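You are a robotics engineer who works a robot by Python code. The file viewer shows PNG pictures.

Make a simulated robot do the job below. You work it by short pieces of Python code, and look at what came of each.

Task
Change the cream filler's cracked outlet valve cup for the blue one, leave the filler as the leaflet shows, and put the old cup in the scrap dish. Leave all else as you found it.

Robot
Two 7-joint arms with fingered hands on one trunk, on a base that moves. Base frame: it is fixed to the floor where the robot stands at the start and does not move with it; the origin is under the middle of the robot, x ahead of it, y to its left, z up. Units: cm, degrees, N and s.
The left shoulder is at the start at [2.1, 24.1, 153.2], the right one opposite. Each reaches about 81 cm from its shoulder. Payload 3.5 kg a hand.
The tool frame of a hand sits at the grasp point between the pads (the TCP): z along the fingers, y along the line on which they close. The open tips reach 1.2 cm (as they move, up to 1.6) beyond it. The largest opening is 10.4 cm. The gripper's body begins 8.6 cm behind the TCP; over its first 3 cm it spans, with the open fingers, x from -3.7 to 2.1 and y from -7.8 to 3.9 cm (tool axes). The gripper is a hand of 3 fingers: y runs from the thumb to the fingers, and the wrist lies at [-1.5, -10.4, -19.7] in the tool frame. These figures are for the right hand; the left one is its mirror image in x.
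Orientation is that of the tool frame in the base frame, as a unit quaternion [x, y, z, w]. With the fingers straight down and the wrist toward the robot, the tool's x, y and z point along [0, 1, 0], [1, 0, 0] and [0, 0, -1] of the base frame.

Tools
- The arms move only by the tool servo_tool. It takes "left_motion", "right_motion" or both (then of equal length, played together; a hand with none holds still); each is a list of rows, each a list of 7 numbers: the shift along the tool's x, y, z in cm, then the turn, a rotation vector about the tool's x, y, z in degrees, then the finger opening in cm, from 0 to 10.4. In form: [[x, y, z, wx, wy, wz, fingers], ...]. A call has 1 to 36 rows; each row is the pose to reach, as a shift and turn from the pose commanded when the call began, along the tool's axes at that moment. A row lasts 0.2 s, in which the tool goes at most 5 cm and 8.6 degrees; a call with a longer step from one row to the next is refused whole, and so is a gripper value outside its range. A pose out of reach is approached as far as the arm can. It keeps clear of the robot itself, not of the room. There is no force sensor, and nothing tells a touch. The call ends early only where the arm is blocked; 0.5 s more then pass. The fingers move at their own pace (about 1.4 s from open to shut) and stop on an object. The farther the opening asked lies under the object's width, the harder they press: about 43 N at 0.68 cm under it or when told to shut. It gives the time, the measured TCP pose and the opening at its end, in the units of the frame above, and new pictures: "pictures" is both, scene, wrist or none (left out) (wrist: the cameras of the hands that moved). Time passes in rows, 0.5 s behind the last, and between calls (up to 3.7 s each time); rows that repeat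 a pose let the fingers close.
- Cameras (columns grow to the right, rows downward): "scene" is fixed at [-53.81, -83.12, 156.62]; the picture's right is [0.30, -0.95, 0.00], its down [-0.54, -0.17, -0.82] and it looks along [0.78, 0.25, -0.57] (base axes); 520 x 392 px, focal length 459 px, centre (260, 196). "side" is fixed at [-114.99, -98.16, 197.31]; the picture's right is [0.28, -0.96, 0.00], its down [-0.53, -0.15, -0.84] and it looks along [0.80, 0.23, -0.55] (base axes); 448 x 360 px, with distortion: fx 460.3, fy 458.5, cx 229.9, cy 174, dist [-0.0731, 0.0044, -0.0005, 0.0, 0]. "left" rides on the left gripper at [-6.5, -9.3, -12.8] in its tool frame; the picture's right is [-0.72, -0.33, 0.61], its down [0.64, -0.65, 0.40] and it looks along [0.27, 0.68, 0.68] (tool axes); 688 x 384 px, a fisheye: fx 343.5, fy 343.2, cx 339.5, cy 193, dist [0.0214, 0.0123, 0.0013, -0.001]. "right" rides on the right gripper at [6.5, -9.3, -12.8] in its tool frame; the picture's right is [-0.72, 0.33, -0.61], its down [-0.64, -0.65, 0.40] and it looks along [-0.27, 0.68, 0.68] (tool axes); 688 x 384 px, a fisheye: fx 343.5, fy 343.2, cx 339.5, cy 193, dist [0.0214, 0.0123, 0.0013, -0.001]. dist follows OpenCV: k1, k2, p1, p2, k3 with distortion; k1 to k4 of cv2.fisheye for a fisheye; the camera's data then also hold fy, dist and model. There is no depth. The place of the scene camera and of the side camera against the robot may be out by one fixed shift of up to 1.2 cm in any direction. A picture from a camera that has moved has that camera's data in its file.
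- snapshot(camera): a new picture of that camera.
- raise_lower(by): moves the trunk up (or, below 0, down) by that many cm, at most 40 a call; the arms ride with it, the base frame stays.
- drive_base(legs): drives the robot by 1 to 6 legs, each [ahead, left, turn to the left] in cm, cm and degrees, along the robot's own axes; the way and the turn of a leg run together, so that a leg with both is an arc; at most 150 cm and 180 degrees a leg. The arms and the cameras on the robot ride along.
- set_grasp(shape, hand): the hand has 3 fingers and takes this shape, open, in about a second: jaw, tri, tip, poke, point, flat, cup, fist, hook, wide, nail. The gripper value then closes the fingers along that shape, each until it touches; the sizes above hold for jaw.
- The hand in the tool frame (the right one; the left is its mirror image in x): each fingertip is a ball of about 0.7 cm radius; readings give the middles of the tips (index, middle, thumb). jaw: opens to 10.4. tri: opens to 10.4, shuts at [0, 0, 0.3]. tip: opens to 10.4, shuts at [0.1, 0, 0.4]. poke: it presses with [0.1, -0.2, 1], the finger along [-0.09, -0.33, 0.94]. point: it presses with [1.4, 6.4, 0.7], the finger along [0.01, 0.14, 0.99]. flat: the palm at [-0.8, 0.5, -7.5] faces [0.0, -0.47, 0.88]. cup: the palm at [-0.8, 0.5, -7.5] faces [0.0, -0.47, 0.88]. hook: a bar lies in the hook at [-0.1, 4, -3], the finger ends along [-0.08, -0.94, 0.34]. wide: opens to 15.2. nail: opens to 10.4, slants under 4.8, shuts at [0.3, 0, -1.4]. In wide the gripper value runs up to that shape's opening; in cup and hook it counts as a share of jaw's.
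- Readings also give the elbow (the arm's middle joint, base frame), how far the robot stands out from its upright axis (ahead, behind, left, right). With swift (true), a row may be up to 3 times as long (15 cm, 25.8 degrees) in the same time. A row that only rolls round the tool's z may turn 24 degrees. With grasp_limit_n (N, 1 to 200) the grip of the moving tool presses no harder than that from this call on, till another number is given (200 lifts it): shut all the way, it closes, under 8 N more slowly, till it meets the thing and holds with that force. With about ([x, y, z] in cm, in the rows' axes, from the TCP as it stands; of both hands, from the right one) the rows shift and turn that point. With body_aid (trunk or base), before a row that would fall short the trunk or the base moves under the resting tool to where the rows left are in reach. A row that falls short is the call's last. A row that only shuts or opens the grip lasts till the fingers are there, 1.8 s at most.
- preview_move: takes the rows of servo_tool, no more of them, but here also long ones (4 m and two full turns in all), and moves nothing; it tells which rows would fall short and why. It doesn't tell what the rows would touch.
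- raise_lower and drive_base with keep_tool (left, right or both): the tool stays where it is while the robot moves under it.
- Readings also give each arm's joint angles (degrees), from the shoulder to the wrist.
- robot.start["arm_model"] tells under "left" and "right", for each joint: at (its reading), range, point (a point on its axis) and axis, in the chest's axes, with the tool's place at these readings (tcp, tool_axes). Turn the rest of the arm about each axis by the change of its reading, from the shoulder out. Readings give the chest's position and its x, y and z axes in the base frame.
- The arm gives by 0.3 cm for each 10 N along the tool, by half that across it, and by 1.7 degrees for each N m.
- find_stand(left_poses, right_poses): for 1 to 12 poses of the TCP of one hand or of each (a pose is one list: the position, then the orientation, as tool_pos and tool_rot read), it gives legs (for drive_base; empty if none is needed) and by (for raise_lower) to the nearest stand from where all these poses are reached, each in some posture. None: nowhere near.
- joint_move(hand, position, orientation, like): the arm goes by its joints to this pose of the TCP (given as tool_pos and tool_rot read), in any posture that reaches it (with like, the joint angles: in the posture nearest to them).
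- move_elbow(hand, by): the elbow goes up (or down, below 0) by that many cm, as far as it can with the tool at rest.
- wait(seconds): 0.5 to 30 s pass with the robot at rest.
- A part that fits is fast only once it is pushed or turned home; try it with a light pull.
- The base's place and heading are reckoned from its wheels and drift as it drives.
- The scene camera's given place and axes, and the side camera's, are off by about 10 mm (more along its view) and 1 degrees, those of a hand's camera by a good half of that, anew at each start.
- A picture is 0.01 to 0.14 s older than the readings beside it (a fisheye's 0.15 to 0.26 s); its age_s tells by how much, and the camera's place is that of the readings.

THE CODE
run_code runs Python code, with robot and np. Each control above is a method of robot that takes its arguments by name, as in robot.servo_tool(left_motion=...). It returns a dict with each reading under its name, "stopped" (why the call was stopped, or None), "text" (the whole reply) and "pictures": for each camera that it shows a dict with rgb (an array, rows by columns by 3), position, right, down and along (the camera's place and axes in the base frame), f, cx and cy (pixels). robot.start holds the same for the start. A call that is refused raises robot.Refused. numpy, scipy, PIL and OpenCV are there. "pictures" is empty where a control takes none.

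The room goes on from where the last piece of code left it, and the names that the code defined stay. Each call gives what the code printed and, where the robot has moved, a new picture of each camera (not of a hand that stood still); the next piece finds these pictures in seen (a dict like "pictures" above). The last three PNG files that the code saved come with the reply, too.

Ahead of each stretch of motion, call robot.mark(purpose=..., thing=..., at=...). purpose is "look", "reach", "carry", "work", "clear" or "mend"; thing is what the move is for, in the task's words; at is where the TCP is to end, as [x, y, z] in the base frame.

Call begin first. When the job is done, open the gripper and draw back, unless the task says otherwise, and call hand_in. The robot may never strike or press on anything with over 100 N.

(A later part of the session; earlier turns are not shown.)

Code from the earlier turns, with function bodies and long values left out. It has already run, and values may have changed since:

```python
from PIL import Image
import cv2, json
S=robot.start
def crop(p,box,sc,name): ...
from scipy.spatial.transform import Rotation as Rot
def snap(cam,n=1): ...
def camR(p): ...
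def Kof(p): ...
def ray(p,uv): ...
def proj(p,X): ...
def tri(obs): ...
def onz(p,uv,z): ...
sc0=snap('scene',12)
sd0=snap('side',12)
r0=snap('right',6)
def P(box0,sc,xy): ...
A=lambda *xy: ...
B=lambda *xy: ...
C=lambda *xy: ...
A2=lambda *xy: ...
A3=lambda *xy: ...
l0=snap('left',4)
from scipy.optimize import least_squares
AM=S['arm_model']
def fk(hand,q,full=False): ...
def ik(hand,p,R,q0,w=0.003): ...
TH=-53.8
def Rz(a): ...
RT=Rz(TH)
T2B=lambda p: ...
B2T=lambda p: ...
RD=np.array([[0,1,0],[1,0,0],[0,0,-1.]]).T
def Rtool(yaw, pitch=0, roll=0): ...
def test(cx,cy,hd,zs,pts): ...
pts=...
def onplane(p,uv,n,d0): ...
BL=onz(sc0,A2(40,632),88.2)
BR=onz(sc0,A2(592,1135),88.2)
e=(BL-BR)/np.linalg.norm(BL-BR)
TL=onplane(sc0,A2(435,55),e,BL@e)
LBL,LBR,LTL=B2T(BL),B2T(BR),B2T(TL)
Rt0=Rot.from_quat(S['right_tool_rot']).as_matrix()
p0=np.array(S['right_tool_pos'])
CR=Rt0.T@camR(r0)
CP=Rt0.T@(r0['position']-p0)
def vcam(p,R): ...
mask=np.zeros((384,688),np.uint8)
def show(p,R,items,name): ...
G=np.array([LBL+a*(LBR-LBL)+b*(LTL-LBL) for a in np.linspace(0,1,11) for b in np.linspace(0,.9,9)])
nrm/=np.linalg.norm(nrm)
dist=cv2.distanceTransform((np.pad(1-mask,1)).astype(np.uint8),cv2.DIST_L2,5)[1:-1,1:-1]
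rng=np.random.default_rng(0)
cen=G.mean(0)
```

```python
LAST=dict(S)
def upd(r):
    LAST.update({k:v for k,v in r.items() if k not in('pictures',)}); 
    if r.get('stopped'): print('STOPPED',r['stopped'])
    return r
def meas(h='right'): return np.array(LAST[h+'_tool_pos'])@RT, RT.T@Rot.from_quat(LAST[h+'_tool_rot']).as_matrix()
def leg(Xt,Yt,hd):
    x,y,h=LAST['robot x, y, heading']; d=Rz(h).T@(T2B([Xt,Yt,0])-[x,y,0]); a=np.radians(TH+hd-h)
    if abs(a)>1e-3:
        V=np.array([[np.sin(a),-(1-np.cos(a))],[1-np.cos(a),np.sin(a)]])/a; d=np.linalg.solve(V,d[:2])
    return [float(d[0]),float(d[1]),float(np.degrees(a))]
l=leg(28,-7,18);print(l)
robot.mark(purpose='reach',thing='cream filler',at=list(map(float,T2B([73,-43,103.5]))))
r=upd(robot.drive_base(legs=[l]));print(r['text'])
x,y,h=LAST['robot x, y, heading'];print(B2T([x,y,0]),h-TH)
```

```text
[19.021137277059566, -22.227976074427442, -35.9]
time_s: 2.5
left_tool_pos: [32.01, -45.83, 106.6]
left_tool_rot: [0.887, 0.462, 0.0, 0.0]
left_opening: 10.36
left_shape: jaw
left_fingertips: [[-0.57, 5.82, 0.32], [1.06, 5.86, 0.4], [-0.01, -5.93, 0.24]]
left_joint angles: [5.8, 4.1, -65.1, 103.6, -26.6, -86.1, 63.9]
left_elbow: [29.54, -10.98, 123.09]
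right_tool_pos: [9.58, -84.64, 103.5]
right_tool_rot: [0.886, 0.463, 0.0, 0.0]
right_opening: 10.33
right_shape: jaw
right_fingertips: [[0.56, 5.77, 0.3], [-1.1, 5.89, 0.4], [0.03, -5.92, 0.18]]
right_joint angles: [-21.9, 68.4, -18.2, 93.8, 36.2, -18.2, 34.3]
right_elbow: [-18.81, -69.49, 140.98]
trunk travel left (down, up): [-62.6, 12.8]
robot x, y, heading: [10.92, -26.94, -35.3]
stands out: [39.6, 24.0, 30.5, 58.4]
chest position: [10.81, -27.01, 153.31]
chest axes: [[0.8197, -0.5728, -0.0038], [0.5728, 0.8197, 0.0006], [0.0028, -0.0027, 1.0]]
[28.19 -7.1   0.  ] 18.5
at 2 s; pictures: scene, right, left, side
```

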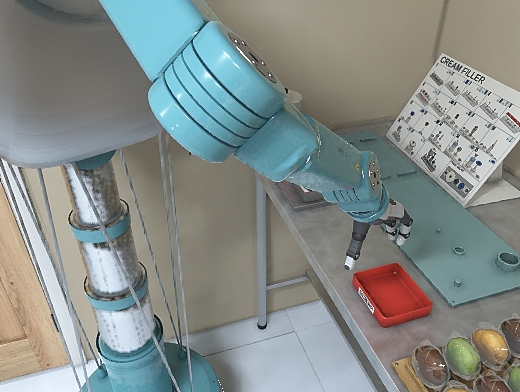

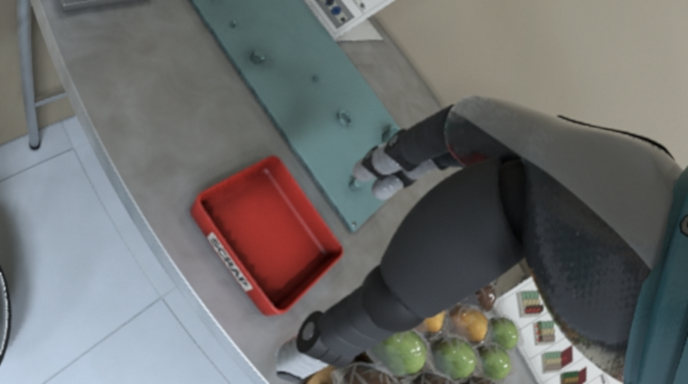

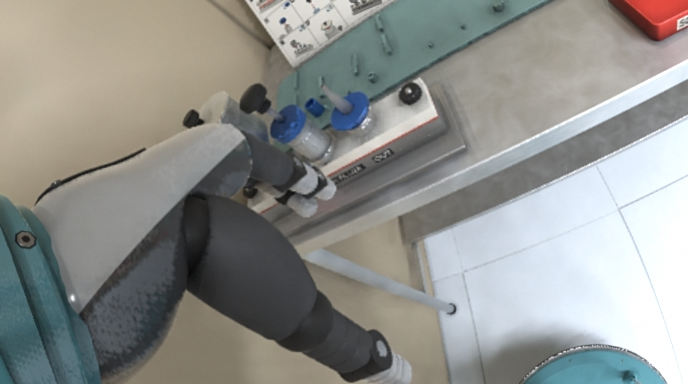

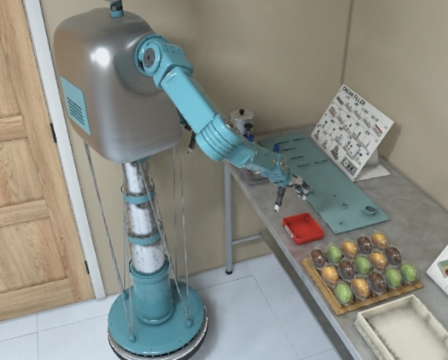

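```python
l1=snap('left',6); r1=snap('right',6)
crop(l1,(170,0,490,240),4,'a.png')
from scipy.spatial.transform import Slerp
CMD={h:meas(h) for h in('left','right')}
GRIP={'left':10.4,'right':10.4}
def sync(h='right'): CMD[h]=meas(h)
def path(h,wps,v=4.0,w=7.5,smooth=True,n=None):
    """wps: (pos,R,grip) in the table frame; returns absolute poses per row"""
    p0,R0=CMD[h]; Ps=[p0];Rs=[R0];Gs=[GRIP[h]]
    for wp in wps:
        Ps.append(Ps[-1] if wp[0] is None else np.array(wp[0],float)); Rs.append(Rs[-1] if len(wp)<2 or wp[1] is None else wp[1]); Gs.append(Gs[-1] if len(wp)<3 or wp[2] is None else wp[2])
    T=[0]
    for i in range(1,len(Ps)):
        vv=wps[i-1][3] if len(wps[i-1])>3 else v
        T.append(T[-1]+max(np.linalg.norm(Ps[i]-Ps[i-1])/vv,np.degrees(Rot.from_matrix(Rs[i-1].T@Rs[i]).magnitude())/w,1e-3))
    N=n or max(1,int(np.ceil(T[-1]-1e-6))); ts=np.linspace(0,T[-1],N+1)[1:]; sl=Slerp(T,Rot.from_matrix(Rs)); Pa=np.array(Ps)
    return [(np.array([np.interp(t,T,Pa[:,k]) for k in range(3)]),sl(min(t,T[-1])).as_matrix(),float(np.interp(t,T,Gs))) for t in ts]
def torows(h,poses):
    p0,R0=CMD[h]
    return [[*map(float,R0.T@(p-p0)),*map(float,np.degrees(Rot.from_matrix(R0.T@R).as_rotvec())),float(np.clip(g,0,15.2))] for p,R,g in poses]
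def status(h='right'):
    p,R=meas(h); pc,Rc=CMD[h]
    print(h,'t',LAST['time_s'],'pos',p.round(2),'err',(p-pc).round(2),'rot err',(Rc@np.degrees(Rot.from_matrix(Rc.T@R).as_rotvec())).round(1),'open',LAST[h+'_opening'],'q',LAST[h+'_joint angles'],'elbow',B2T(LAST[h+'_elbow']))
def play(h,poses,**kw):
    r=None
    while poses:
        ch,poses=poses[:36],poses[36:]
        r=upd(robot.servo_tool(**{h+'_motion':torows(h,ch)},**kw))
        CMD[h]=(ch[-1][0],ch[-1][1]);GRIP[h]=ch[-1][2]
        if r.get('stopped'): status(h); print(r['text'][:600]); sync(h); return r
    status(h); return r
def go(wps,h='right',v=4.0,w=7.5,**kw): return play(h,path(h,wps,v,w),**kw)
def prev(wps,h='right'): print(robot.preview_move(**{h+'_motion':torows(h,path(h,wps)[:36])})['text'])
def mark(purpose,thing,p): robot.mark(purpose=purpose,thing=thing,at=[round(float(a),1) for a in T2B(p)])
def R2T(p):
    x,y,h=LAST['robot x, y, heading']; return (Rz(h)@np.array(p,float)+[x,y,0])@RT
lw=[(R2T([28,14,102]),Rtool(18,-3)),(R2T([21,25,90]),Rtool(18,-8)),(R2T([8,27,77]),Rtool(18,-15))]
print([w[0].round(1) for w in lw]); prev(lw,'left')
```

```text
[array([ 50.3,  15.1, 102. ]), array([40.2, 23.3, 90. ]), array([27.2, 21. , 77. ])]
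every row is in reach
left fingertips at the last pose, as now bent (base frame): [[37.1, -13.1, 75.2], [38.2, -11.8, 75.1], [28.3, -6.1, 78.3]]
at 2 s; pictures: scene, side, a.png
```

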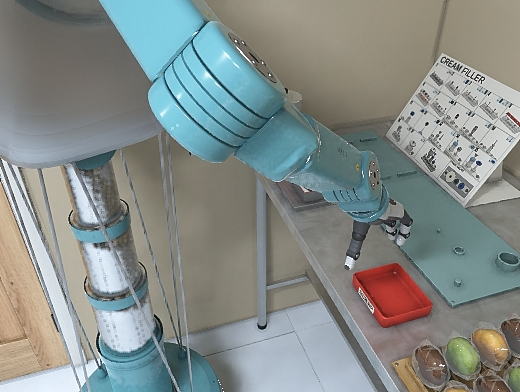

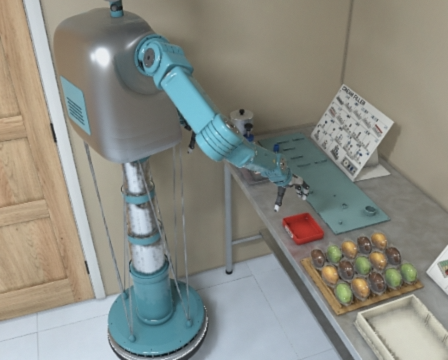

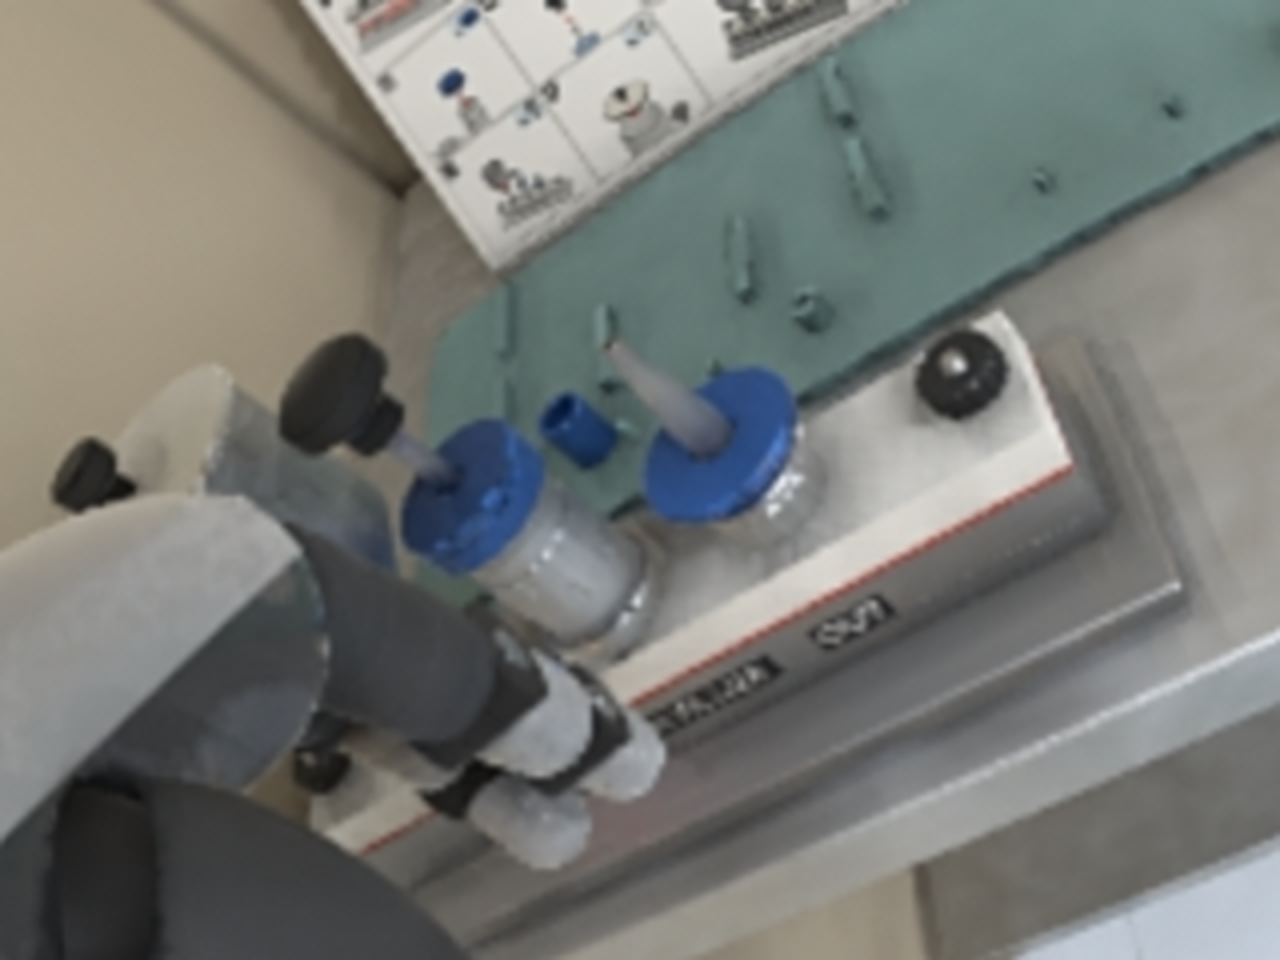

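```python
lw=[(R2T([29,10,102]),Rtool(18,-3)),(R2T([22,22,90]),Rtool(18,-8)),(R2T([10,26,77]),Rtool(18,-15))]
mark('clear','cream filler',lw[-1][0])
r=go(lw,'left'); print(LAST['stands out'],LAST['chest position'])
```

```text
STOPPED stopped in row 7 (left hand): the arm was blocked; the commanded pose is now the measured one
left t 4.2 pos [49.4  13.99 98.59] err [19.98 -6.74 21.59] rot err [  3.3 -10.2   0.2] open 10.36 q [-1.6, 30.2, -55.6, 107.7, -14.7, -65.2, 65.5] elbow [ 18.86  29.06 126.26]
time_s: 4.2
left_tool_pos: [40.47, -31.6, 98.59]
left_tool_rot: [0.889, 0.457, -0.017, -0.033]
left_opening: 10.36
left_shape: jaw
left_fingertips: [[-0.57, 5.82, 0.32], [1.06, 5.86, 0.4], [-0.01, -5.93, 0.24]]
left_joint angles: [-1.6, 30.2, -55.6, 107.7, -14.7, -65.2, 65.5]
left_elbow: [34.59, 1.94, 126.26]
right_tool_pos: [9.58, -84.61, 103.54]
right_tool_rot: [0.886, 0.463, 0.0, 0.0]
right_opening: 10.33
right_shape: jaw
right_fingertips: [[0.56, 5.77, 0.3], [-1.1, 5.89, 0.4], [0.03, -5.92, 0.18]]
right_joint angles: [-21.8, 68.3, -18.3, 93.7, 36.2, -18.2, 34.2]
right_elbow: [-18.81, -69.4
[39.6, 24.0, 44.3, 58.3] [10.83, -26.96, 153.35]
at 4 s; pictures: scene, left, side
```

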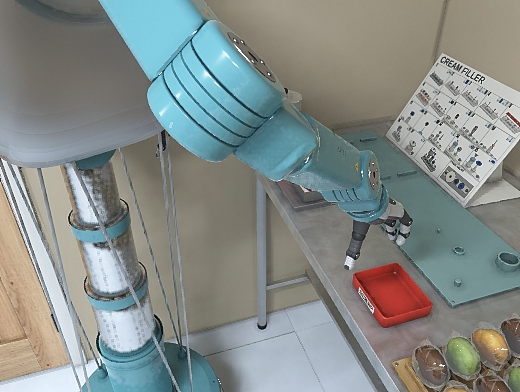

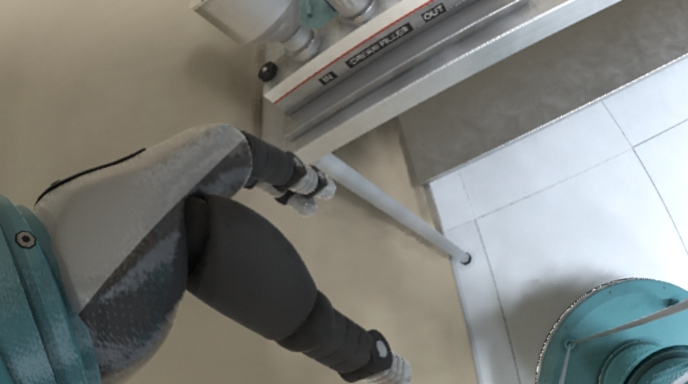

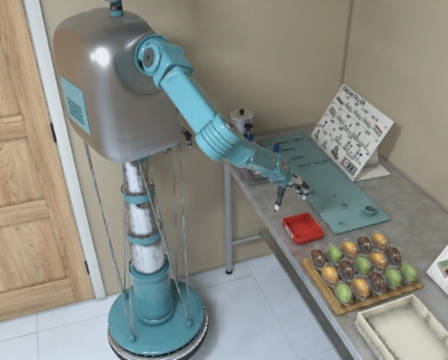

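```python
l2=snap('left',4)
def chestT():
    c=np.array(LAST['chest position']); A=np.array(LAST['chest axes']).T
    return c@RT, RT.T@A
def armT(h,q):
    c,A=chestT(); p,R,pts=fk(h,q,True); return c+A@p, A@R, c+pts@A.T
q0=np.array(LAST['left_joint angles'])
print(armT('left',q0)[0],armT('left',q0)[2].round(1))
for q1 in ([-12,4,-20,30,0,0,20],):
  for s in np.linspace(0,1,6):
    q=q0+(np.array(q1)-q0)*s; p,R,pts=armT('left',q); c,A=chestT()
    print(s.round(1),'tcp',p.round(1),'elbow',pts[3].round(1),'wrist',pts[5].round(1),'cam',(p+R@[-6.5,-9.3,-12.8]).round(1),'cam(chest)',(A.T@(p+R@[-6.5,-9.3,-12.8]-c)).round(1),'fing',(p+R@[0,7,0]).round(1))
```

```text
[49.42441356 13.97285865 98.70054717] [[ 24.4   9.9 153.3]
 [ 22.3  16.2 153.3]
 [ 20.6  20.5 145.5]
 [ 18.8  28.9 126.1]
 [ 25.8  24.3 122. ]
 [ 40.5  12.6 119.1]
 [ 43.3  13.5 114.5]]
0.0 tcp [49.4 14.  98.7] elbow [ 18.8  28.9 126.1] wrist [ 40.5  12.6 119.1] cam [ 43.5   5.2 112.2] cam(chest) [ 18.7   6.7 -41.1] fing [56.1 16.2 98.2]
0.2 tcp [49.3 15.7 92.4] elbow [ 18.8  26.4 125. ] wrist [ 41.5  14.9 113.3] cam [ 43.8   7.3 106.3] cam(chest) [ 19.7   8.7 -47. ] fing [55.9 17.5 91.4]
0.4 tcp [46.9 17.  86.3] elbow [ 18.7  23.9 124.3] wrist [ 40.3  17.2 107.7] cam [ 42.    9.3 100.8] cam(chest) [ 18.6  11.1 -52.5] fing [53.5 18.7 84.9]
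0.6 tcp [42.3 17.3 80.9] elbow [ 18.7  21.3 123.7] wrist [ 36.7  18.5 102.5] cam [38.1 10.3 95.9] cam(chest) [ 15.3  13.3 -57.4] fing [48.9 18.9 79.1]
0.8 tcp [35.7 16.  76.6] elbow [ 18.5  18.7 123.4] wrist [31.1 18.1 98.4] cam [32.3  9.6 92.1] cam(chest) [  9.6  14.6 -61.2] fing [42.2 17.6 74.5]
1.0 tcp [27.6 12.8 74. ] elbow [ 18.4  16.1 123.3] wrist [23.8 15.7 95.9] cam [25.1  7.  89.9] cam(chest) [  2.   14.4 -63.5] fing [33.9 14.5 71.5]
at 4 s; pictures: none, as the robot has not moved
```

```python
def jmove(h,p,R,like=None):
    kw={} if like is None else {'like':[float(a) for a in like]}
    r=upd(robot.joint_move(hand=h,position=list(map(float,T2B(p))),orientation=list(map(float,Rot.from_matrix(RT@R).as_quat())),**kw))
    CMD[h]=(np.array(p,float),R); status(h)
    if r.get('stopped'): sync(h)
    return r
q1=np.array([-16,4,0,32,0,0,0.])
for s in np.linspace(0,1,6):
    q=q0+(q1-q0)*s; p,R,pts=armT('left',q); c,A=chestT()
    print(s.round(1),'tcp',p.round(1),'elbow',pts[3].round(1),'wrist',pts[5].round(1),'cam(chest)',(A.T@(p+R@[-6.5,-9.3,-12.8]-c)).round(1),'fing',(p+R@[0,7,0]).round(1))
mark('mend','cream filler',p)
r=jmove('left',p,R,q1); print(LAST['stands out'])
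```

```text
0.0 tcp [49.4 14.  98.7] elbow [ 18.8  28.9 126.1] wrist [ 40.5  12.6 119.1] cam(chest) [ 18.7   6.7 -41.1] fing [56.1 16.2 98.2]
0.2 tcp [50.  18.  92.9] elbow [ 18.5  26.5 125.1] wrist [ 42.1  16.5 113.7] cam(chest) [ 20.9  10.2 -46.9] fing [56.7 19.9 92.1]
0.4 tcp [47.5 21.8 87. ] elbow [ 18.1  24.  124.4] wrist [ 40.7  20.4 108.3] cam(chest) [ 20.3  14.4 -52.5] fing [54.2 23.6 85.8]
0.6 tcp [41.8 24.2 81.4] elbow [ 17.6  21.5 123.9] wrist [ 36.2  22.9 103. ] cam(chest) [ 16.5  18.4 -57.7] fing [48.3 25.9 79.8]
0.8 tcp [33.2 23.9 76.7] elbow [ 17.   19.  123.6] wrist [29.  22.9 98.7] cam(chest) [  9.5  20.7 -62. ] fing [39.6 25.8 74.7]
1.0 tcp [22.7 20.4 73.9] elbow [ 16.3  16.4 123.7] wrist [20.3 19.6 96.1] cam(chest) [ -0.2  20.4 -64.6] fing [28.9 22.5 71.4]
left t 7.0 pos [22.85 20.34 73.94] err [ 0.11 -0.06  0.01] rot err [ 0.1  0.2 -0.2] open 10.4 q [-16.5, 4.1, -0.2, 33.0, -12.3, -0.6, 12.3] elbow [ 16.15  16.43 123.79]
[39.6, 24.0, 32.6, 58.3]
at 7 s; pictures: scene, left, side
```

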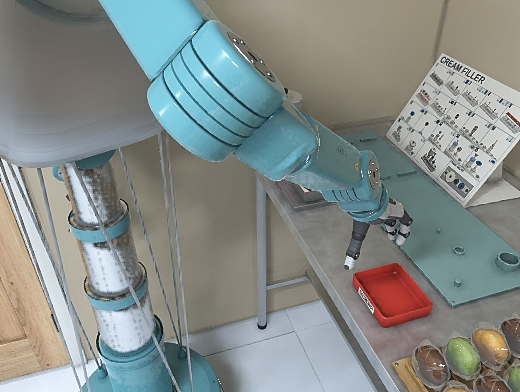

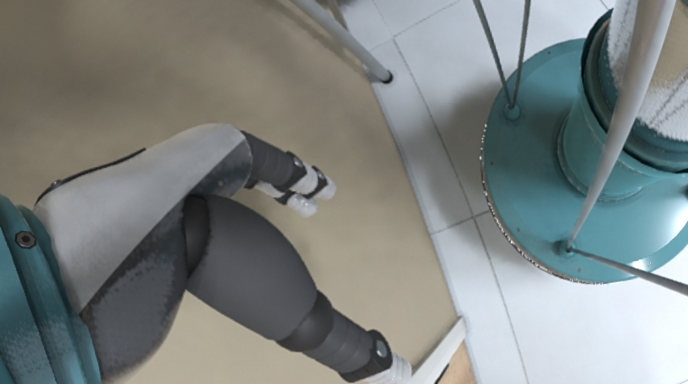

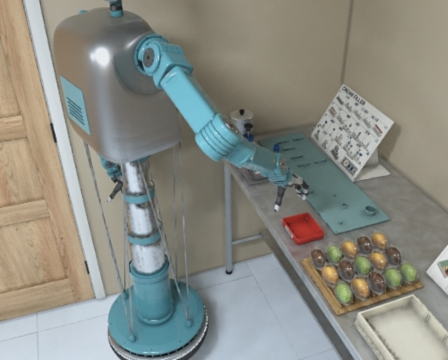

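```python
l3=seen['left']
for uv in [(372,85),(400,155),(430,233),(458,312)]: print('wall',B2T(onz(l3,uv,0)))
print('leg',B2T(onz(l3,(388,79),0)),B2T(onz(l2,(467,260),0)),B2T([69,-44.8,0]))
print('door frame',B2T(onz(l3,(467,340),0)),B2T(onz(l3,(462,318),0)))
print(LAST['robot x, y, heading'])
crop(l2,(180,0,540,160),3.5,'a.png')
```

```text
wall [75.82 34.82  0.  ]
wall [51.58 35.04  0.  ]
wall [28.41 34.89  0.  ]
wall [ 6.25 34.63  0.  ]
leg [74.88 29.52  0.  ] [75.12 29.27  0.  ] [76.9  29.22  0.  ]
door frame [-1.72 34.62  0.  ] [ 4.4  34.12  0.  ]
[10.93, -26.96, -35.4]
at 7 s; pictures: a.png
```

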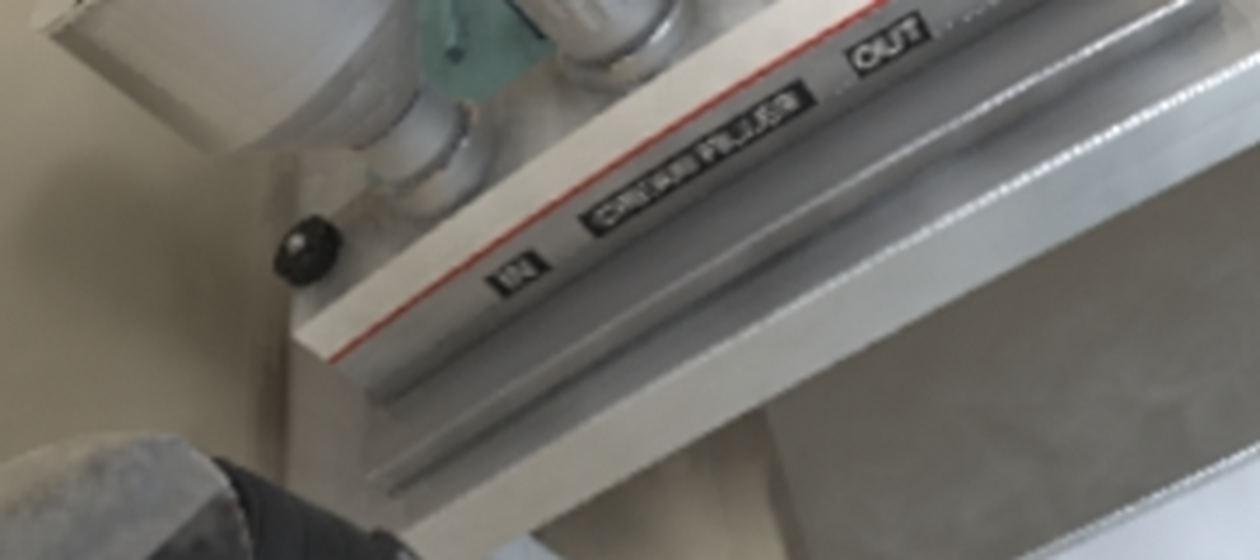

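```python
l=leg(43,-2.5,18);print(l)
mark('reach','cream filler',[88,-38.5,103.5])
r=upd(robot.drive_base(legs=[l]))
x,y,h=LAST['robot x, y, heading'];print(B2T([x,y,0]),h-TH)
if not r.get('stopped'):
    r=upd(robot.raise_lower(by=-18,keep_tool='right'))
sync('right');sync('left');status('right');status('left');print(chestT())
```

```text
[15.486765775833325, -0.24673967190320936, -0.3999999999999986]
[43.37 -2.17  0.  ] 18.299999999999997
right t 13.0 pos [ 88.31 -37.93 103.68] err [0. 0. 0.] rot err [0. 0. 0.] open 10.33 q [-66.9, 65.9, 51.3, 121.6, 61.4, -42.2, 17.8] elbow [ 53.78 -54.11 129.88]
left t 13.0 pos [37.73 25.12 55.99] err [0. 0. 0.] rot err [0. 0. 0.] open 10.4 q [-15.8, 3.8, 0.6, 33.2, -9.3, 0.6, 8.6] elbow [ 31.63  21.21 105.65]
(array([ 44.08113  ,  -2.0627597, 135.38     ]), array([[ 0.94824091, -0.31541667,  0.03789453],
       [ 0.31508804,  0.94897712,  0.01266392],
       [-0.0399    ,  0.        ,  0.9992    ]]))
at 13 s; pictures: scene, right, left, side
```

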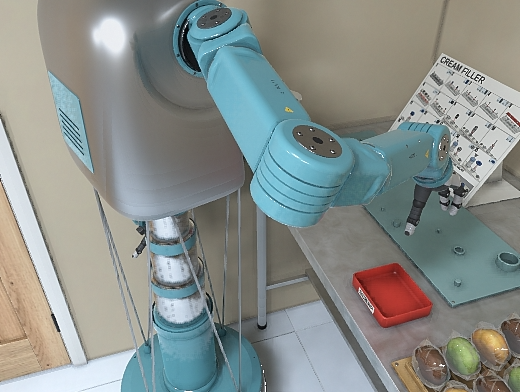

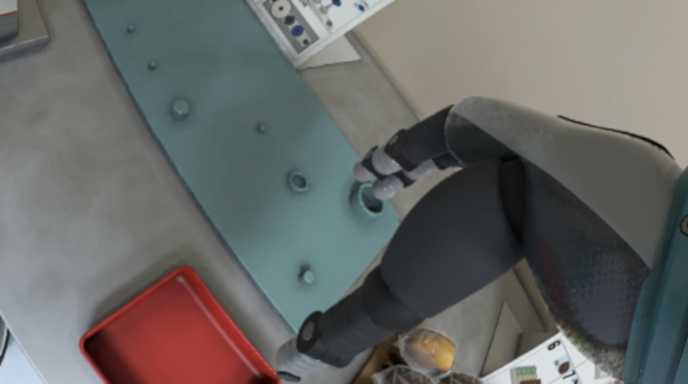

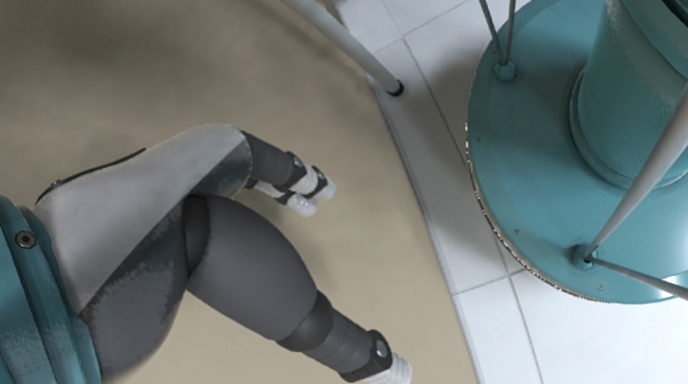

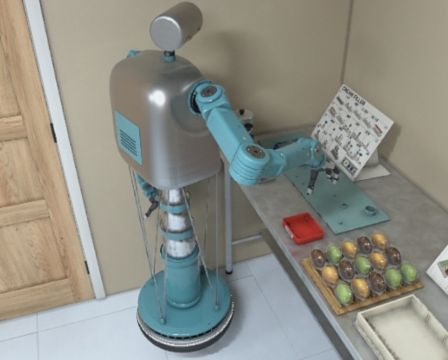

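```python
V={}
def toT(p,h='right'):
    q=dict(p)
    for k in('position','right','down','along'): q[k]=np.array(p[k],float)@RT
    return q
def look(name,n=5,h='right'):
    rs=[robot.snapshot(camera=h) for i in range(n)]
    ps=[r['pictures'][h] for r in rs]
    p=toT(ps[-1]); p['rgb']=np.clip(np.mean([q['rgb'].astype(float) for q in ps],0)+.5,0,255).astype(np.uint8)
    p['tool']=meas(h); V[name]=p; return p
look('a0')
def chk(wps,h='right',step=2):
    q=np.array(LAST[h+'_joint angles']); c,A=chestT()
    ps=path(h,wps)
    for i,(p,R,g) in enumerate(ps):
        q,e=ik(h,A.T@(p-c),A.T@R,q,0.01)
        if i%step==0 or i==len(ps)-1:
            pts=armT(h,q)[2]; print(i,p.round(1),'e',round(e,2),'q',q.round(0),'elb',pts[3].round(0),'wr',pts[5].round(0),'cam',(p+R@CP).round(0))
w1=[([102.7,-5,108.5],Rtool(-33,11,22))]
chk(w1);prev(w1)
```

```text
0 [ 89.7 -34.6 104.2] e 0.02 q [-59.  69.  43. 124.  51. -45.  34.] elb [ 56. -54. 129.] wr [ 79. -39. 123.] cam [ 79. -31. 117.]
2 [ 92.6 -28.  105.1] e 0.03 q [-52.  86.  29. 128.  31. -48.  76.] elb [ 64. -53. 133.] wr [ 81. -32. 124.] cam [ 82. -24. 118.]
4 [ 95.5 -21.5 106.1] e 0.01 q [-63. 109.  35. 128.  22. -57. 114.] elb [ 73. -47. 138.] wr [ 82. -25. 124.] cam [ 85. -16. 118.]
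6 [ 98.4 -14.9 107.1] e 0.01 q [-63. 133.  33. 122.  27. -64. 142.] elb [ 80. -38. 142.] wr [ 84. -17. 124.] cam [ 88.  -9. 119.]
8 [101.3  -8.3 108. ] e 2.47 q [-63. 144.  37. 116.  37. -66. 152.] elb [ 82. -32. 144.] wr [ 85. -11. 125.] cam [ 92.  -1. 120.]
9 [102.7  -5.  108.5] e 5.2 q [-63. 144.  41. 114.  41. -67. 152.] elb [ 82. -32. 144.] wr [ 86. -10. 127.] cam [ 93.   2. 121.]
every row is in reach
right fingertips at the last pose, as now bent (base frame): [[57.6, -91.5, 109.4], [56.1, -91.8, 108.7], [56.4, -80.1, 107.1]]
at 13 s; pictures: scene, side
```

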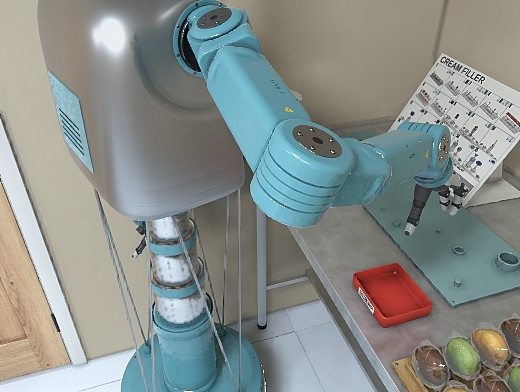

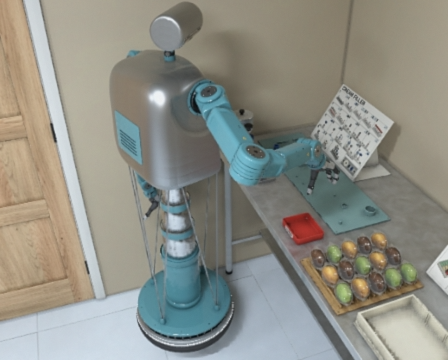

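```python
def sols(p,R,h='right',n=40):
    c,A=chestT(); rg=np.array(AM[h]['range']); rng=np.random.default_rng(1); out=[]
    for i in range(n):
        q,e=ik(h,A.T@(np.array(p)-c),A.T@R,rng.uniform(rg[:,0],rg[:,1])*.7,0.002)
        if e<.1: out.append((armT(h,q)[2][3].round(0),q.round(0),np.minimum(q-rg[:,0],rg[:,1]-q).min().round(0)))
    out.sort(key=lambda a:a[0][2]); return out
for nm,p,R in [('read',[102.7,-5,108.5],Rtool(-33,11,22)),('far',[78.7,22.7,96],Rtool(45)),('near',[78.7,-5,96],Rtool(20)),('near',[78.7,-5,96],Rtool(-20))]:
    print(nm)
    o=sols(p,R)
    for a in o[::max(1,len(o)//9)]: print('  ',*a)
```

```text
read
   [ 65. -14. 109.] [ 24. -12.  -5. 105. -36. -81.  52.] 11.0
   [ 67. -19. 109.] [ 26.   0. -15. 105. -28. -88.  64.] 23.0
   [ 63. -10. 110.] [ 24. -20.   2. 105. -41. -76.  45.] 3.0
   [ 63. -10. 110.] [ 24. -20.   2. 105. -41. -76.  45.] 3.0
   [ 63. -10. 110.] [ 24. -20.   2. 105. -41. -76.  45.] 3.0
   [ 71. -24. 110.] [ 31.  12. -26. 105. -19. -93.  75.] 22.0
   [ 74. -27. 113.] [ 37.  21. -37. 105. -10. -96.  87.] 19.0
   [ 78. -31. 119.] [ 52.  33. -60. 105.   6. -97. 107.] 18.0
   [ 81. -32. 126.] [  70.   38.  -83.  105. -161.   93.  -57.] 3.0
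   [ 81. -32. 126.] [  69.   38.  -83.  105. -161.   93.  -57.] 3.0
far
   [ 59. -10. 109.] [ 19. -20. -40.  84. -14. -73.  16.] 3.0
   [ 59. -10. 109.] [ 19. -20. -40.  84. -14. -73.  16.] 3.0
   [ 59. -10. 109.] [ 19. -20. -40.  84. -14. -73.  16.] 3.0
   [ 59. -10. 109.] [ 19. -20. -40.  84. -14. -73.  16.] 3.0
   [ 59. -10. 109.] [ 19. -20. -40.  84. -14. -73.  16.] 3.0
   [ 65. -12. 110.] [ 28. -11. -53.  84.  -3. -75.  30.] 12.0
   [ 67. -13. 111.] [ 34.  -8. -59.  84.   2. -75.  37.] 15.0
   [ 74. -14. 116.] [ 50.  -1. -79.  84.  17. -72.  56.] 22.0
   [ 77. -13. 119.] [ 59.  -1. -90.  84.  24. -69.  66.] 22.0
   [ 79. -12. 123.] [  70.   -2. -103.   84. -148.   63. -103.] 16.0
   [ 77.  -5. 135.] [  96.  -17. -136.   84. -133.   43.  -72.] 6.0
near
   [ 50. -27. 105.] [-11.   5. -23. 132. -13. -83.  19.] 12.0
   [ 48. -25. 106.] [-14.  -1. -19. 132. -15. -81.  12.] 12.0
   [ 48. -25. 106.] [-13.  -1. -19. 132. -15. -81.  12.] 12.0
   [ 48. -24. 106.] [-14.  -2. -19. 132. -15. -81.  11.] 12.0
   [ 57. -33. 107.] [ -2.  22. -35. 132.  -8. -86.  39.] 12.0
   [ 43. -16. 108.] [-18. -20.  -9. 132. -18. -75.  -8.] 3.0
   [ 43. -17. 108.] [-18. -19. -10. 132. -18. -75.  -8.] 4.0
   [ 43. -16. 108.] [-18. -20.  -9. 132. -18. -75.  -8.] 3.0
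   [ 63. -36. 109.] [  9.  33. -48. 132.  -3. -88.  54.] 12.0
   [ 62. -36. 109.] [  7.  31. -45. 132.  -4. -88.  51.] 12.0
   [ 70. -38. 114.] [ 28.  42. -69. 132.   3. -88.  73.] 12.0
   [ 73. -38. 116.] [ 38.  44. -80. 132.   6. -87.  81.] 12.0
   [ 76. -37. 120.] [ 52.  44. -95. 132.   9. -86.  92.] 12.0
near
   [ 52. -23. 105.] [  -4.    0.  -35.  123.  -39. -102.   58.] 13.0
   [ 48. -19. 106.] [-10. -10. -27. 124. -47. -93.  49.] 13.0
   [ 60. -27. 106.] [   8.   13.  -47.  123.  -26. -112.   75.] 3.0
   [ 46. -17. 107.] [-13. -16. -24. 124. -50. -88.  44.] 7.0
   [ 45. -15. 108.] [-15. -20. -22. 123. -52. -84.  41.] 3.0
   [ 45. -15. 108.] [-15. -20. -22. 124. -52. -84.  41.] 3.0
   [ 79. -28. 120.] [  60.   28. -102.  124.   26. -112.  134.] 3.0
   [ 79. -28. 120.] [  60.   28. -102.  124. -154.  112.  -46.] 3.0
   [ 79. -28. 120.] [  60.   28. -102.  124. -154.  112.  -46.] 3.0
   [ 79. -28. 120.] [  60.   28. -102.  123.   26. -112.  134.] 3.0
   [ 81. -27. 123.] [  68.   27. -109.  124. -148.  108.  -39.] 7.0
at 13 s; pictures: none, as the robot has not moved
```

```python
mark('look','leaflet',w1[0][0])
r=upd(robot.move_elbow(hand='right',by=-14)); status()
chk(w1);prev(w1)
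```

```text
right t 14.6 pos [ 88.4  -37.94 103.59] err [ 0.09 -0.01 -0.09] rot err [0. 0. 0.] open 10.33 q [-27.6, 42.2, 39.8, 121.5, 56.3, -72.1, -3.2] elbow [ 52.35 -47.6  115.63]
0 [ 89.7 -34.6 104.2] e 0.01 q [-22.  41.  34. 125.  49. -74.   7.] elb [ 54. -46. 114.] wr [ 79. -39. 123.] cam [ 79. -31. 117.]
2 [ 92.6 -28.  105.1] e 0.01 q [ -9.  36.  19. 129.  32. -80.  24.] elb [ 58. -42. 111.] wr [ 81. -32. 124.] cam [ 82. -24. 118.]
4 [ 95.5 -21.5 106.1] e 0.01 q [  4.  27.   6. 128.  14. -86.  37.] elb [ 62. -37. 109.] wr [ 82. -25. 124.] cam [ 85. -16. 118.]
6 [ 98.4 -14.9 107.1] e 0.01 q [ 14.  17.  -6. 123.  -4. -89.  47.] elb [ 65. -30. 107.] wr [ 84. -17. 124.] cam [ 88.  -9. 119.]
8 [101.3  -8.3 108. ] e 0.01 q [ 23.   7. -14. 113. -20. -90.  58.] elb [ 67. -23. 108.] wr [ 85.  -9. 124.] cam [ 92.  -1. 120.]
9 [102.7  -5.  108.5] e 0.01 q [ 27.   2. -17. 106. -27. -89.  65.] elb [ 68. -20. 109.] wr [ 86.  -5. 124.] cam [ 93.   2. 121.]
every row is in reach
right fingertips at the last pose, as now bent (base frame): [[57.6, -91.5, 109.4], [56.1, -91.8, 108.7], [56.4, -80.1, 107.1]]
at 15 s; pictures: scene, side
```

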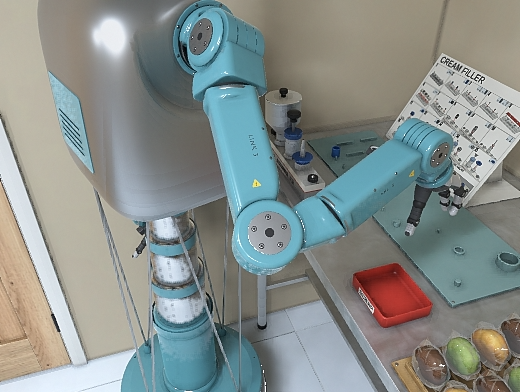

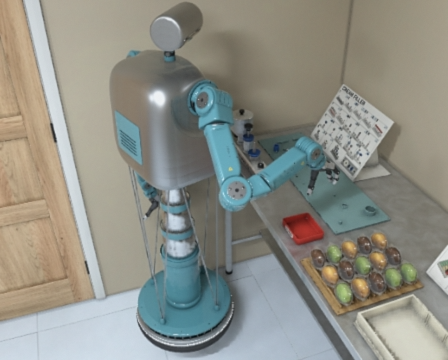

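```python
r=go(w1); a1=look('a1',10)
def rect(p,O,ex,ey,W,H,s,name=None):
    u,v=np.meshgrid((np.arange(int(W*s))+.5)/s,(np.arange(int(H*s))+.5)/s)
    X=np.array(O)+u[...,None]*np.array(ex)+v[...,None]*np.array(ey)
    uv=proj(p,X.reshape(-1,3)).reshape(*u.shape,2).astype(np.float32)
    im=cv2.remap(p['rgb'],uv[...,0],uv[...,1],cv2.INTER_LANCZOS4)
    if name: Image.fromarray(im).save(name)
    return im
ex=(LBR-LBL)/np.linalg.norm(LBR-LBL); ey=(LBL-LTL)/np.linalg.norm(LBL-LTL)
rect(a1,LTL-2*ex-2*ey,ex,ey,45,33,32,'a.png')
```

```text
right t 17.3 pos [102.97  -5.05 108.19] err [ 0.27 -0.05 -0.31] rot err [ 0.   0.1 -0.2] open 10.37 q [29.9, 9.7, -23.9, 105.0, -20.4, -92.3, 73.4] elbow [ 70.23 -23.04 109.9 ]
at 17 s; pictures: scene, right, side, a.png
```

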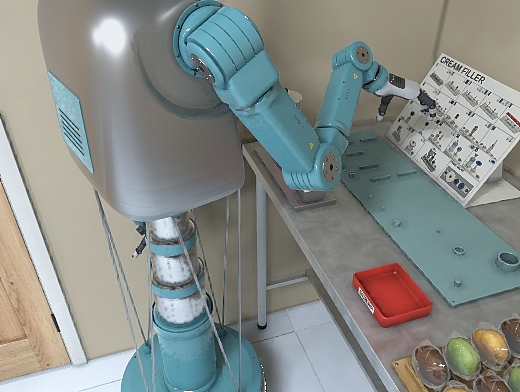

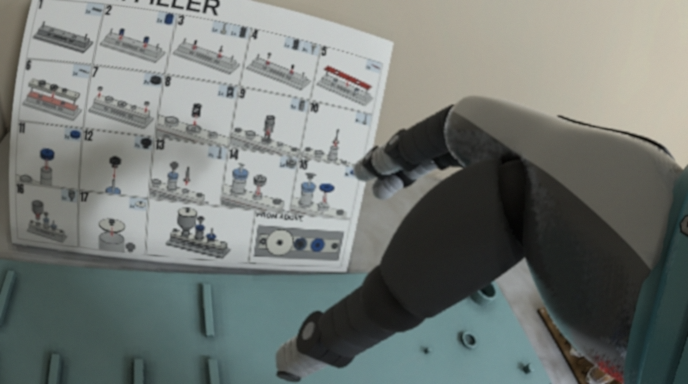

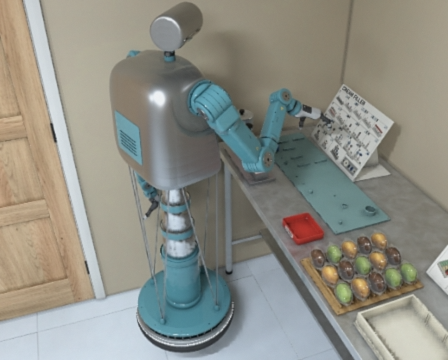

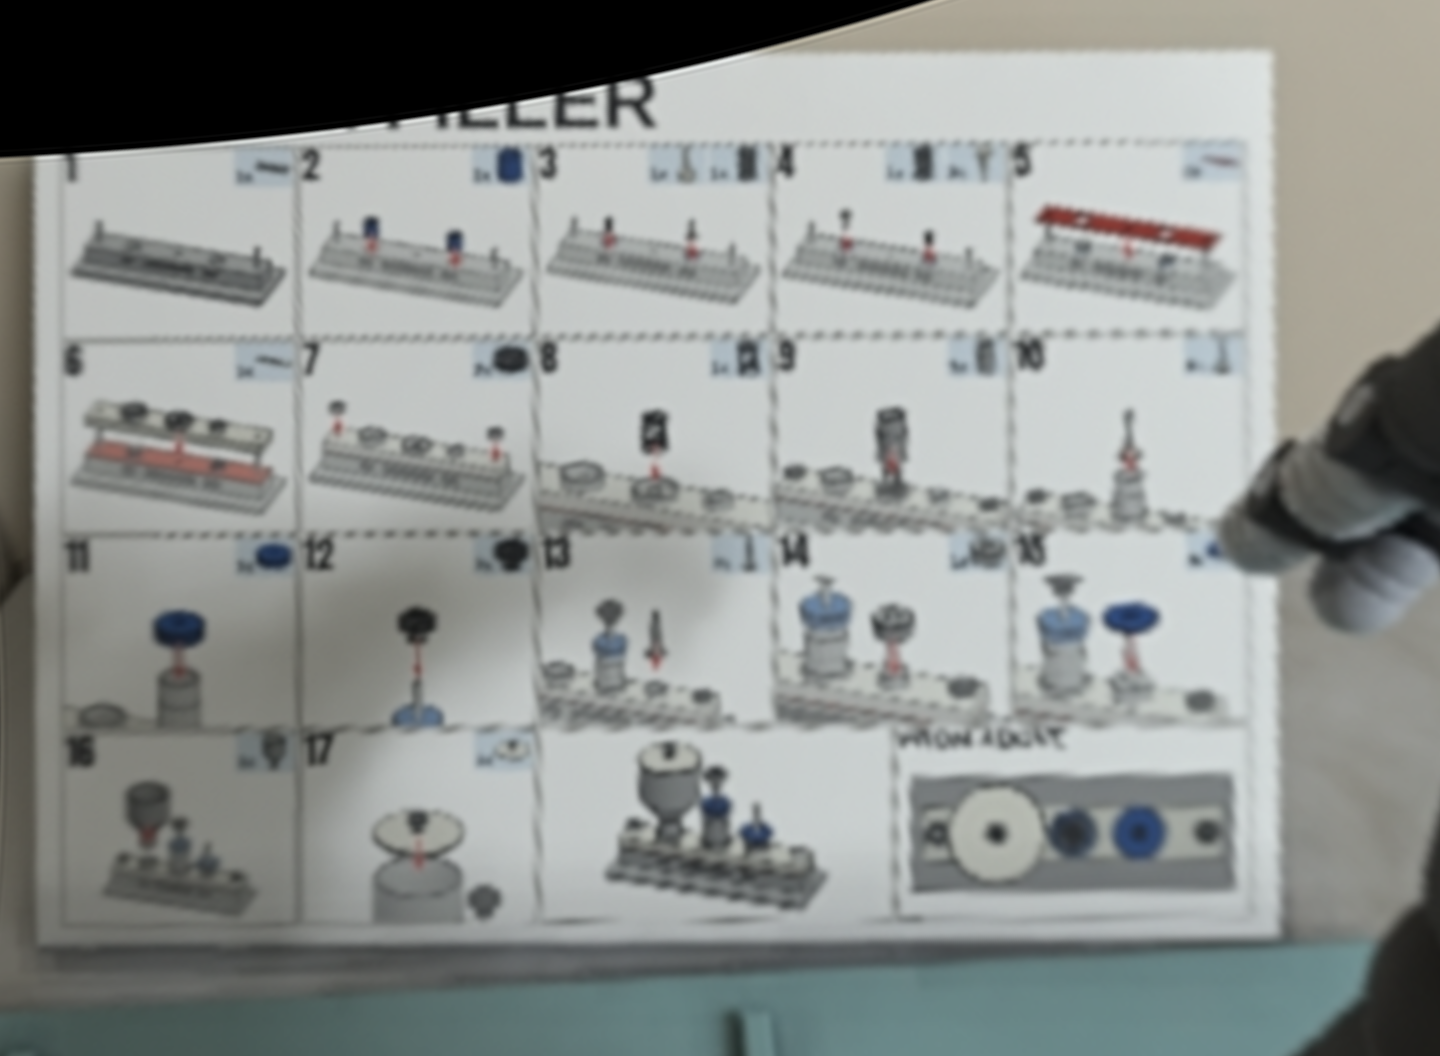

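```python
crop(V['a0'],(220,0,420,100),6,'a.png')
a0=V['a0']
print('BR',tri([(a0,(297,68)),(a1,(345.5,272))]))
print('ring',tri([(a0,(298,180)),(a1,(467,338))]))
print('peg',tri([(a0,(262,128)),(a1,(427,349))]))
print('peg',tri([(a0,(307,274)),(a1,(528,367))]))
tgt=np.array([LTL+ex*a+ey*b for a in np.linspace(7.5,30,7) for b in (2.5,5.5,8.5)])
HP=np.array([[.6,6,.3],[-1.1,6,.4],[0,-6,.2],[0,7.4,-3],[2.4,6,-6],[-2.8,6,-6],[0,4,-9]])
best=[];cen=tgt.mean(0)
for i in range(40000):
    y,pi,ro=rng.uniform(-60,-10),rng.uniform(-10,50),rng.uniform(0,60); R=Rtool(y,pi,ro)
    cp=cen+nrm*rng.uniform(17,20)+ex*rng.uniform(-3,5)+ey*rng.uniform(-5,5); p=cp-R@CP
    cl=((p+HP@R.T-LTL)@nrm).min()
    if cl<4: continue
    uv=proj(vcam(p,R),tgt).round().astype(int); ok=(uv[:,0]>=0)&(uv[:,0]<688)&(uv[:,1]>=0)&(uv[:,1]<384)
    s=(dist[uv[ok,1],uv[ok,0]]>10).sum()
    if s==len(tgt): best.append((np.linalg.norm(tgt-cp,axis=1).mean().round(1),round(y),round(pi),round(ro),p.round(1),cl.round(1)))
best.sort(key=lambda b:b[0]); print(*best[:10],sep='\n')
```

```text
BR (array([116.49, -18.26,  87.93]), [array([-0.1,  0. ]), array([ 0. , -0.1])])
ring (array([104.09, -32.41,  88.27]), [array([ 2.3, -0.6]), array([-0.7,  1.9])])
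peg (array([103.93, -25.13,  88.41]), [array([ 1.7, -0.4]), array([-0.5,  1.6])])
peg (array([ 97.11, -40.79,  88.76]), [array([ 2.1, -0.5]), array([-0.4,  1.5])])
at 17 s; pictures: a.png
```

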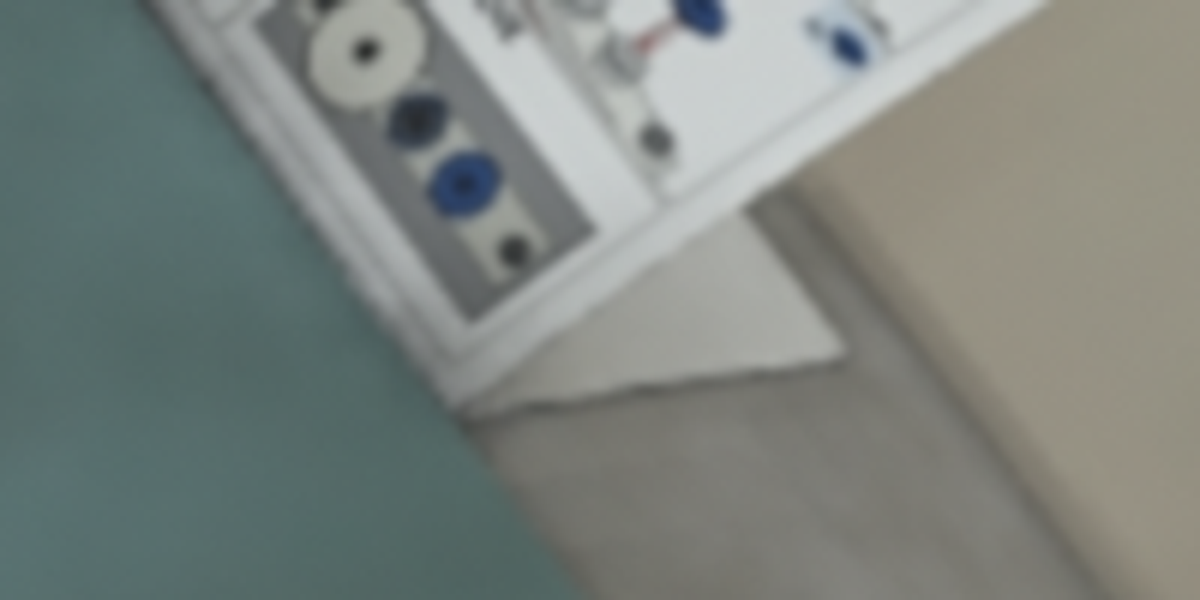

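```python
sh=np.array([2.3,1.6,-.2]); LBL2,LBR2,LTL2=LBL+sh,LBR+sh,LTL+sh
tgt=np.array([LTL2+ex*a+ey*b for a in np.linspace(11,32,7) for b in (3,5.5,8)])
best=[];cen=tgt.mean(0)
for i in range(80000):
    y,pi,ro=rng.uniform(-70,0),rng.uniform(-10,60),rng.uniform(-10,60); R=Rtool(y,pi,ro)
    cp=cen+nrm*rng.uniform(16,23)+ex*rng.uniform(-4,6)+ey*rng.uniform(-8,6); p=cp-R@CP
    cl=((p+HP@R.T-LTL2)@nrm).min()
    if cl<3.5: continue
    uv=proj(vcam(p,R),tgt).round().astype(int); ok=(uv[:,0]>=0)&(uv[:,0]<688)&(uv[:,1]>=0)&(uv[:,1]<384)
    s=(dist[uv[ok,1],uv[ok,0]]>6).sum()
    if s==len(tgt): best.append((np.linalg.norm(tgt-cp,axis=1).mean().round(1),round(y),round(pi),round(ro),p.round(1),cl.round(1)))
best.sort(key=lambda b:b[0]); print(*best[:12],sep='\n'); print(np.linalg.norm(tgt-a1['position'],axis=1).mean())
```

```text
(np.float64(21.1), -42, -3, 8, array([118.9,  -5.4, 108.9]), np.float64(3.9))
(np.float64(21.3), -12, 34, -10, array([123.4,  -6.1, 112.9]), np.float64(3.6))
(np.float64(21.5), -42, -5, 16, array([117.9,  -2.6, 106.4]), np.float64(3.8))
(np.float64(21.6), -69, 18, 59, array([122.5,  -3.8, 108. ]), np.float64(3.5))
(np.float64(21.6), -49, 8, 22, array([118.3,  -3.8, 105.6]), np.float64(4.0))
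(np.float64(21.6), -64, 2, 39, array([120.1,  -2.1, 106.8]), np.float64(3.9))
(np.float64(21.6), -39, -4, 10, array([119.2,  -6. , 109.4]), np.float64(3.7))
(np.float64(21.7), -61, -4, 32, array([120.8,  -1.9, 108.8]), np.float64(3.7))
(np.float64(21.7), -50, 0, 27, array([117.6,  -2.9, 104.5]), np.float64(3.8))
(np.float64(21.8), -52, -8, 17, array([118.1,  -2.5, 108.6]), np.float64(5.0))
(np.float64(21.8), -63, -8, 38, array([120.2,  -1. , 107.5]), np.float64(3.6))
(np.float64(21.9), -65, 1, 46, array([120.4,  -2.5, 106.8]), np.float64(3.6))
37.86305709091476
at 17 s; pictures: none, as the robot has not moved
```

```python
c,A_=chestT(); SH=c+A_@[2,-24.05,0]; print(SH)
ok=[b for b in best if np.linalg.norm(b[4]+Rtool(*b[1:4])@[-1.5,-10.4,-19.7]-SH)<55 and b[5]>3.9]
print(*ok[:6],sep='\n')
b=ok[0]; w2=[(b[4],Rtool(*b[1:4]))]; chk(w2); prev(w2)
```

```text
[ 53.73996765 -24.2979787  135.186995  ]
(np.float64(22.2), -8, 42, -1, array([123.7,  -7.4, 113.1]), np.float64(4.2))
(np.float64(22.5), -14, 41, -1, array([122.1,  -6.9, 111.4]), np.float64(4.6))
(np.float64(22.5), -39, 8, 18, array([117.9,  -6.1, 106.6]), np.float64(4.1))
(np.float64(22.6), -20, 44, 10, array([122.7,  -6.4, 112.1]), np.float64(5.0))
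(np.float64(22.6), -13, 41, -2, array([122.1,  -7. , 111.9]), np.float64(4.9))
(np.float64(22.7), -41, 22, 27, array([120.9,  -5.7, 109.2]), np.float64(4.0))
0 [106.2  -5.4 109.3] e 0.0 q [ 34.  11. -26.  99. -21. -87.  71.] elb [ 72. -23. 111.] wr [ 89.  -5. 124.] cam [ 96.   3. 120.]
2 [113.2  -6.2 110.8] e 0.0 q [ 42.  14. -29.  85. -24. -75.  68.] elb [ 75. -23. 114.] wr [ 94.  -5. 123.] cam [101.   3. 119.]
4 [120.2  -7.  112.3] e 0.01 q [ 51.  14. -34.  66. -28. -59.  67.] elb [ 78. -22. 117.] wr [100.  -5. 121.] cam [107.   2. 117.]
5 [123.7  -7.4 113.1] e 0.01 q [ 56.  13. -36.  53. -33. -49.  70.] elb [ 80. -21. 120.] wr [103.  -6. 121.] cam [109.   1. 116.]
every row is in reach
right fingertips at the last pose, as now bent (base frame): [[69.7, -107.9, 116.6], [68.3, -108.8, 116.7], [65.1, -100.4, 108.9]]
at 17 s; pictures: scene, side
```

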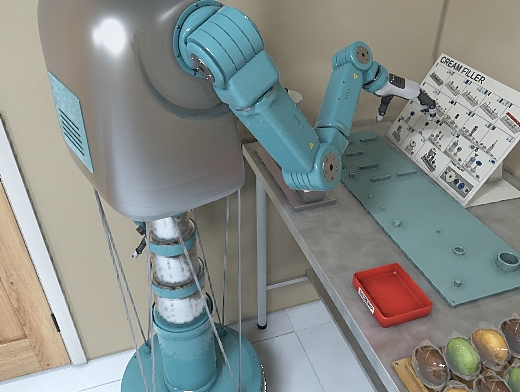

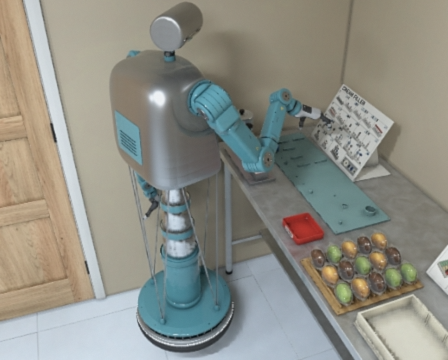

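```python
w2=[([122.2,-6.4,112.3],Rtool(-20,44,10))]
mark('look','leaflet',w2[0][0])
r=go(w2); a2=look('a2',16)
im=rect(a2,LTL2+7*ex+1.5*ey,ex,ey,28,17,52,'a.png')
```

```text
right t 18.8 pos [121.95  -6.66 112.62] err [-0.25 -0.26  0.32] rot err [ 0.1 -0.  -0. ] open 10.37 q [53.0, 12.5, -36.8, 57.4, -39.1, -54.7, 82.5] elbow [ 78.57 -21.21 118.26]
at 19 s; pictures: scene, right, side, a.png
```

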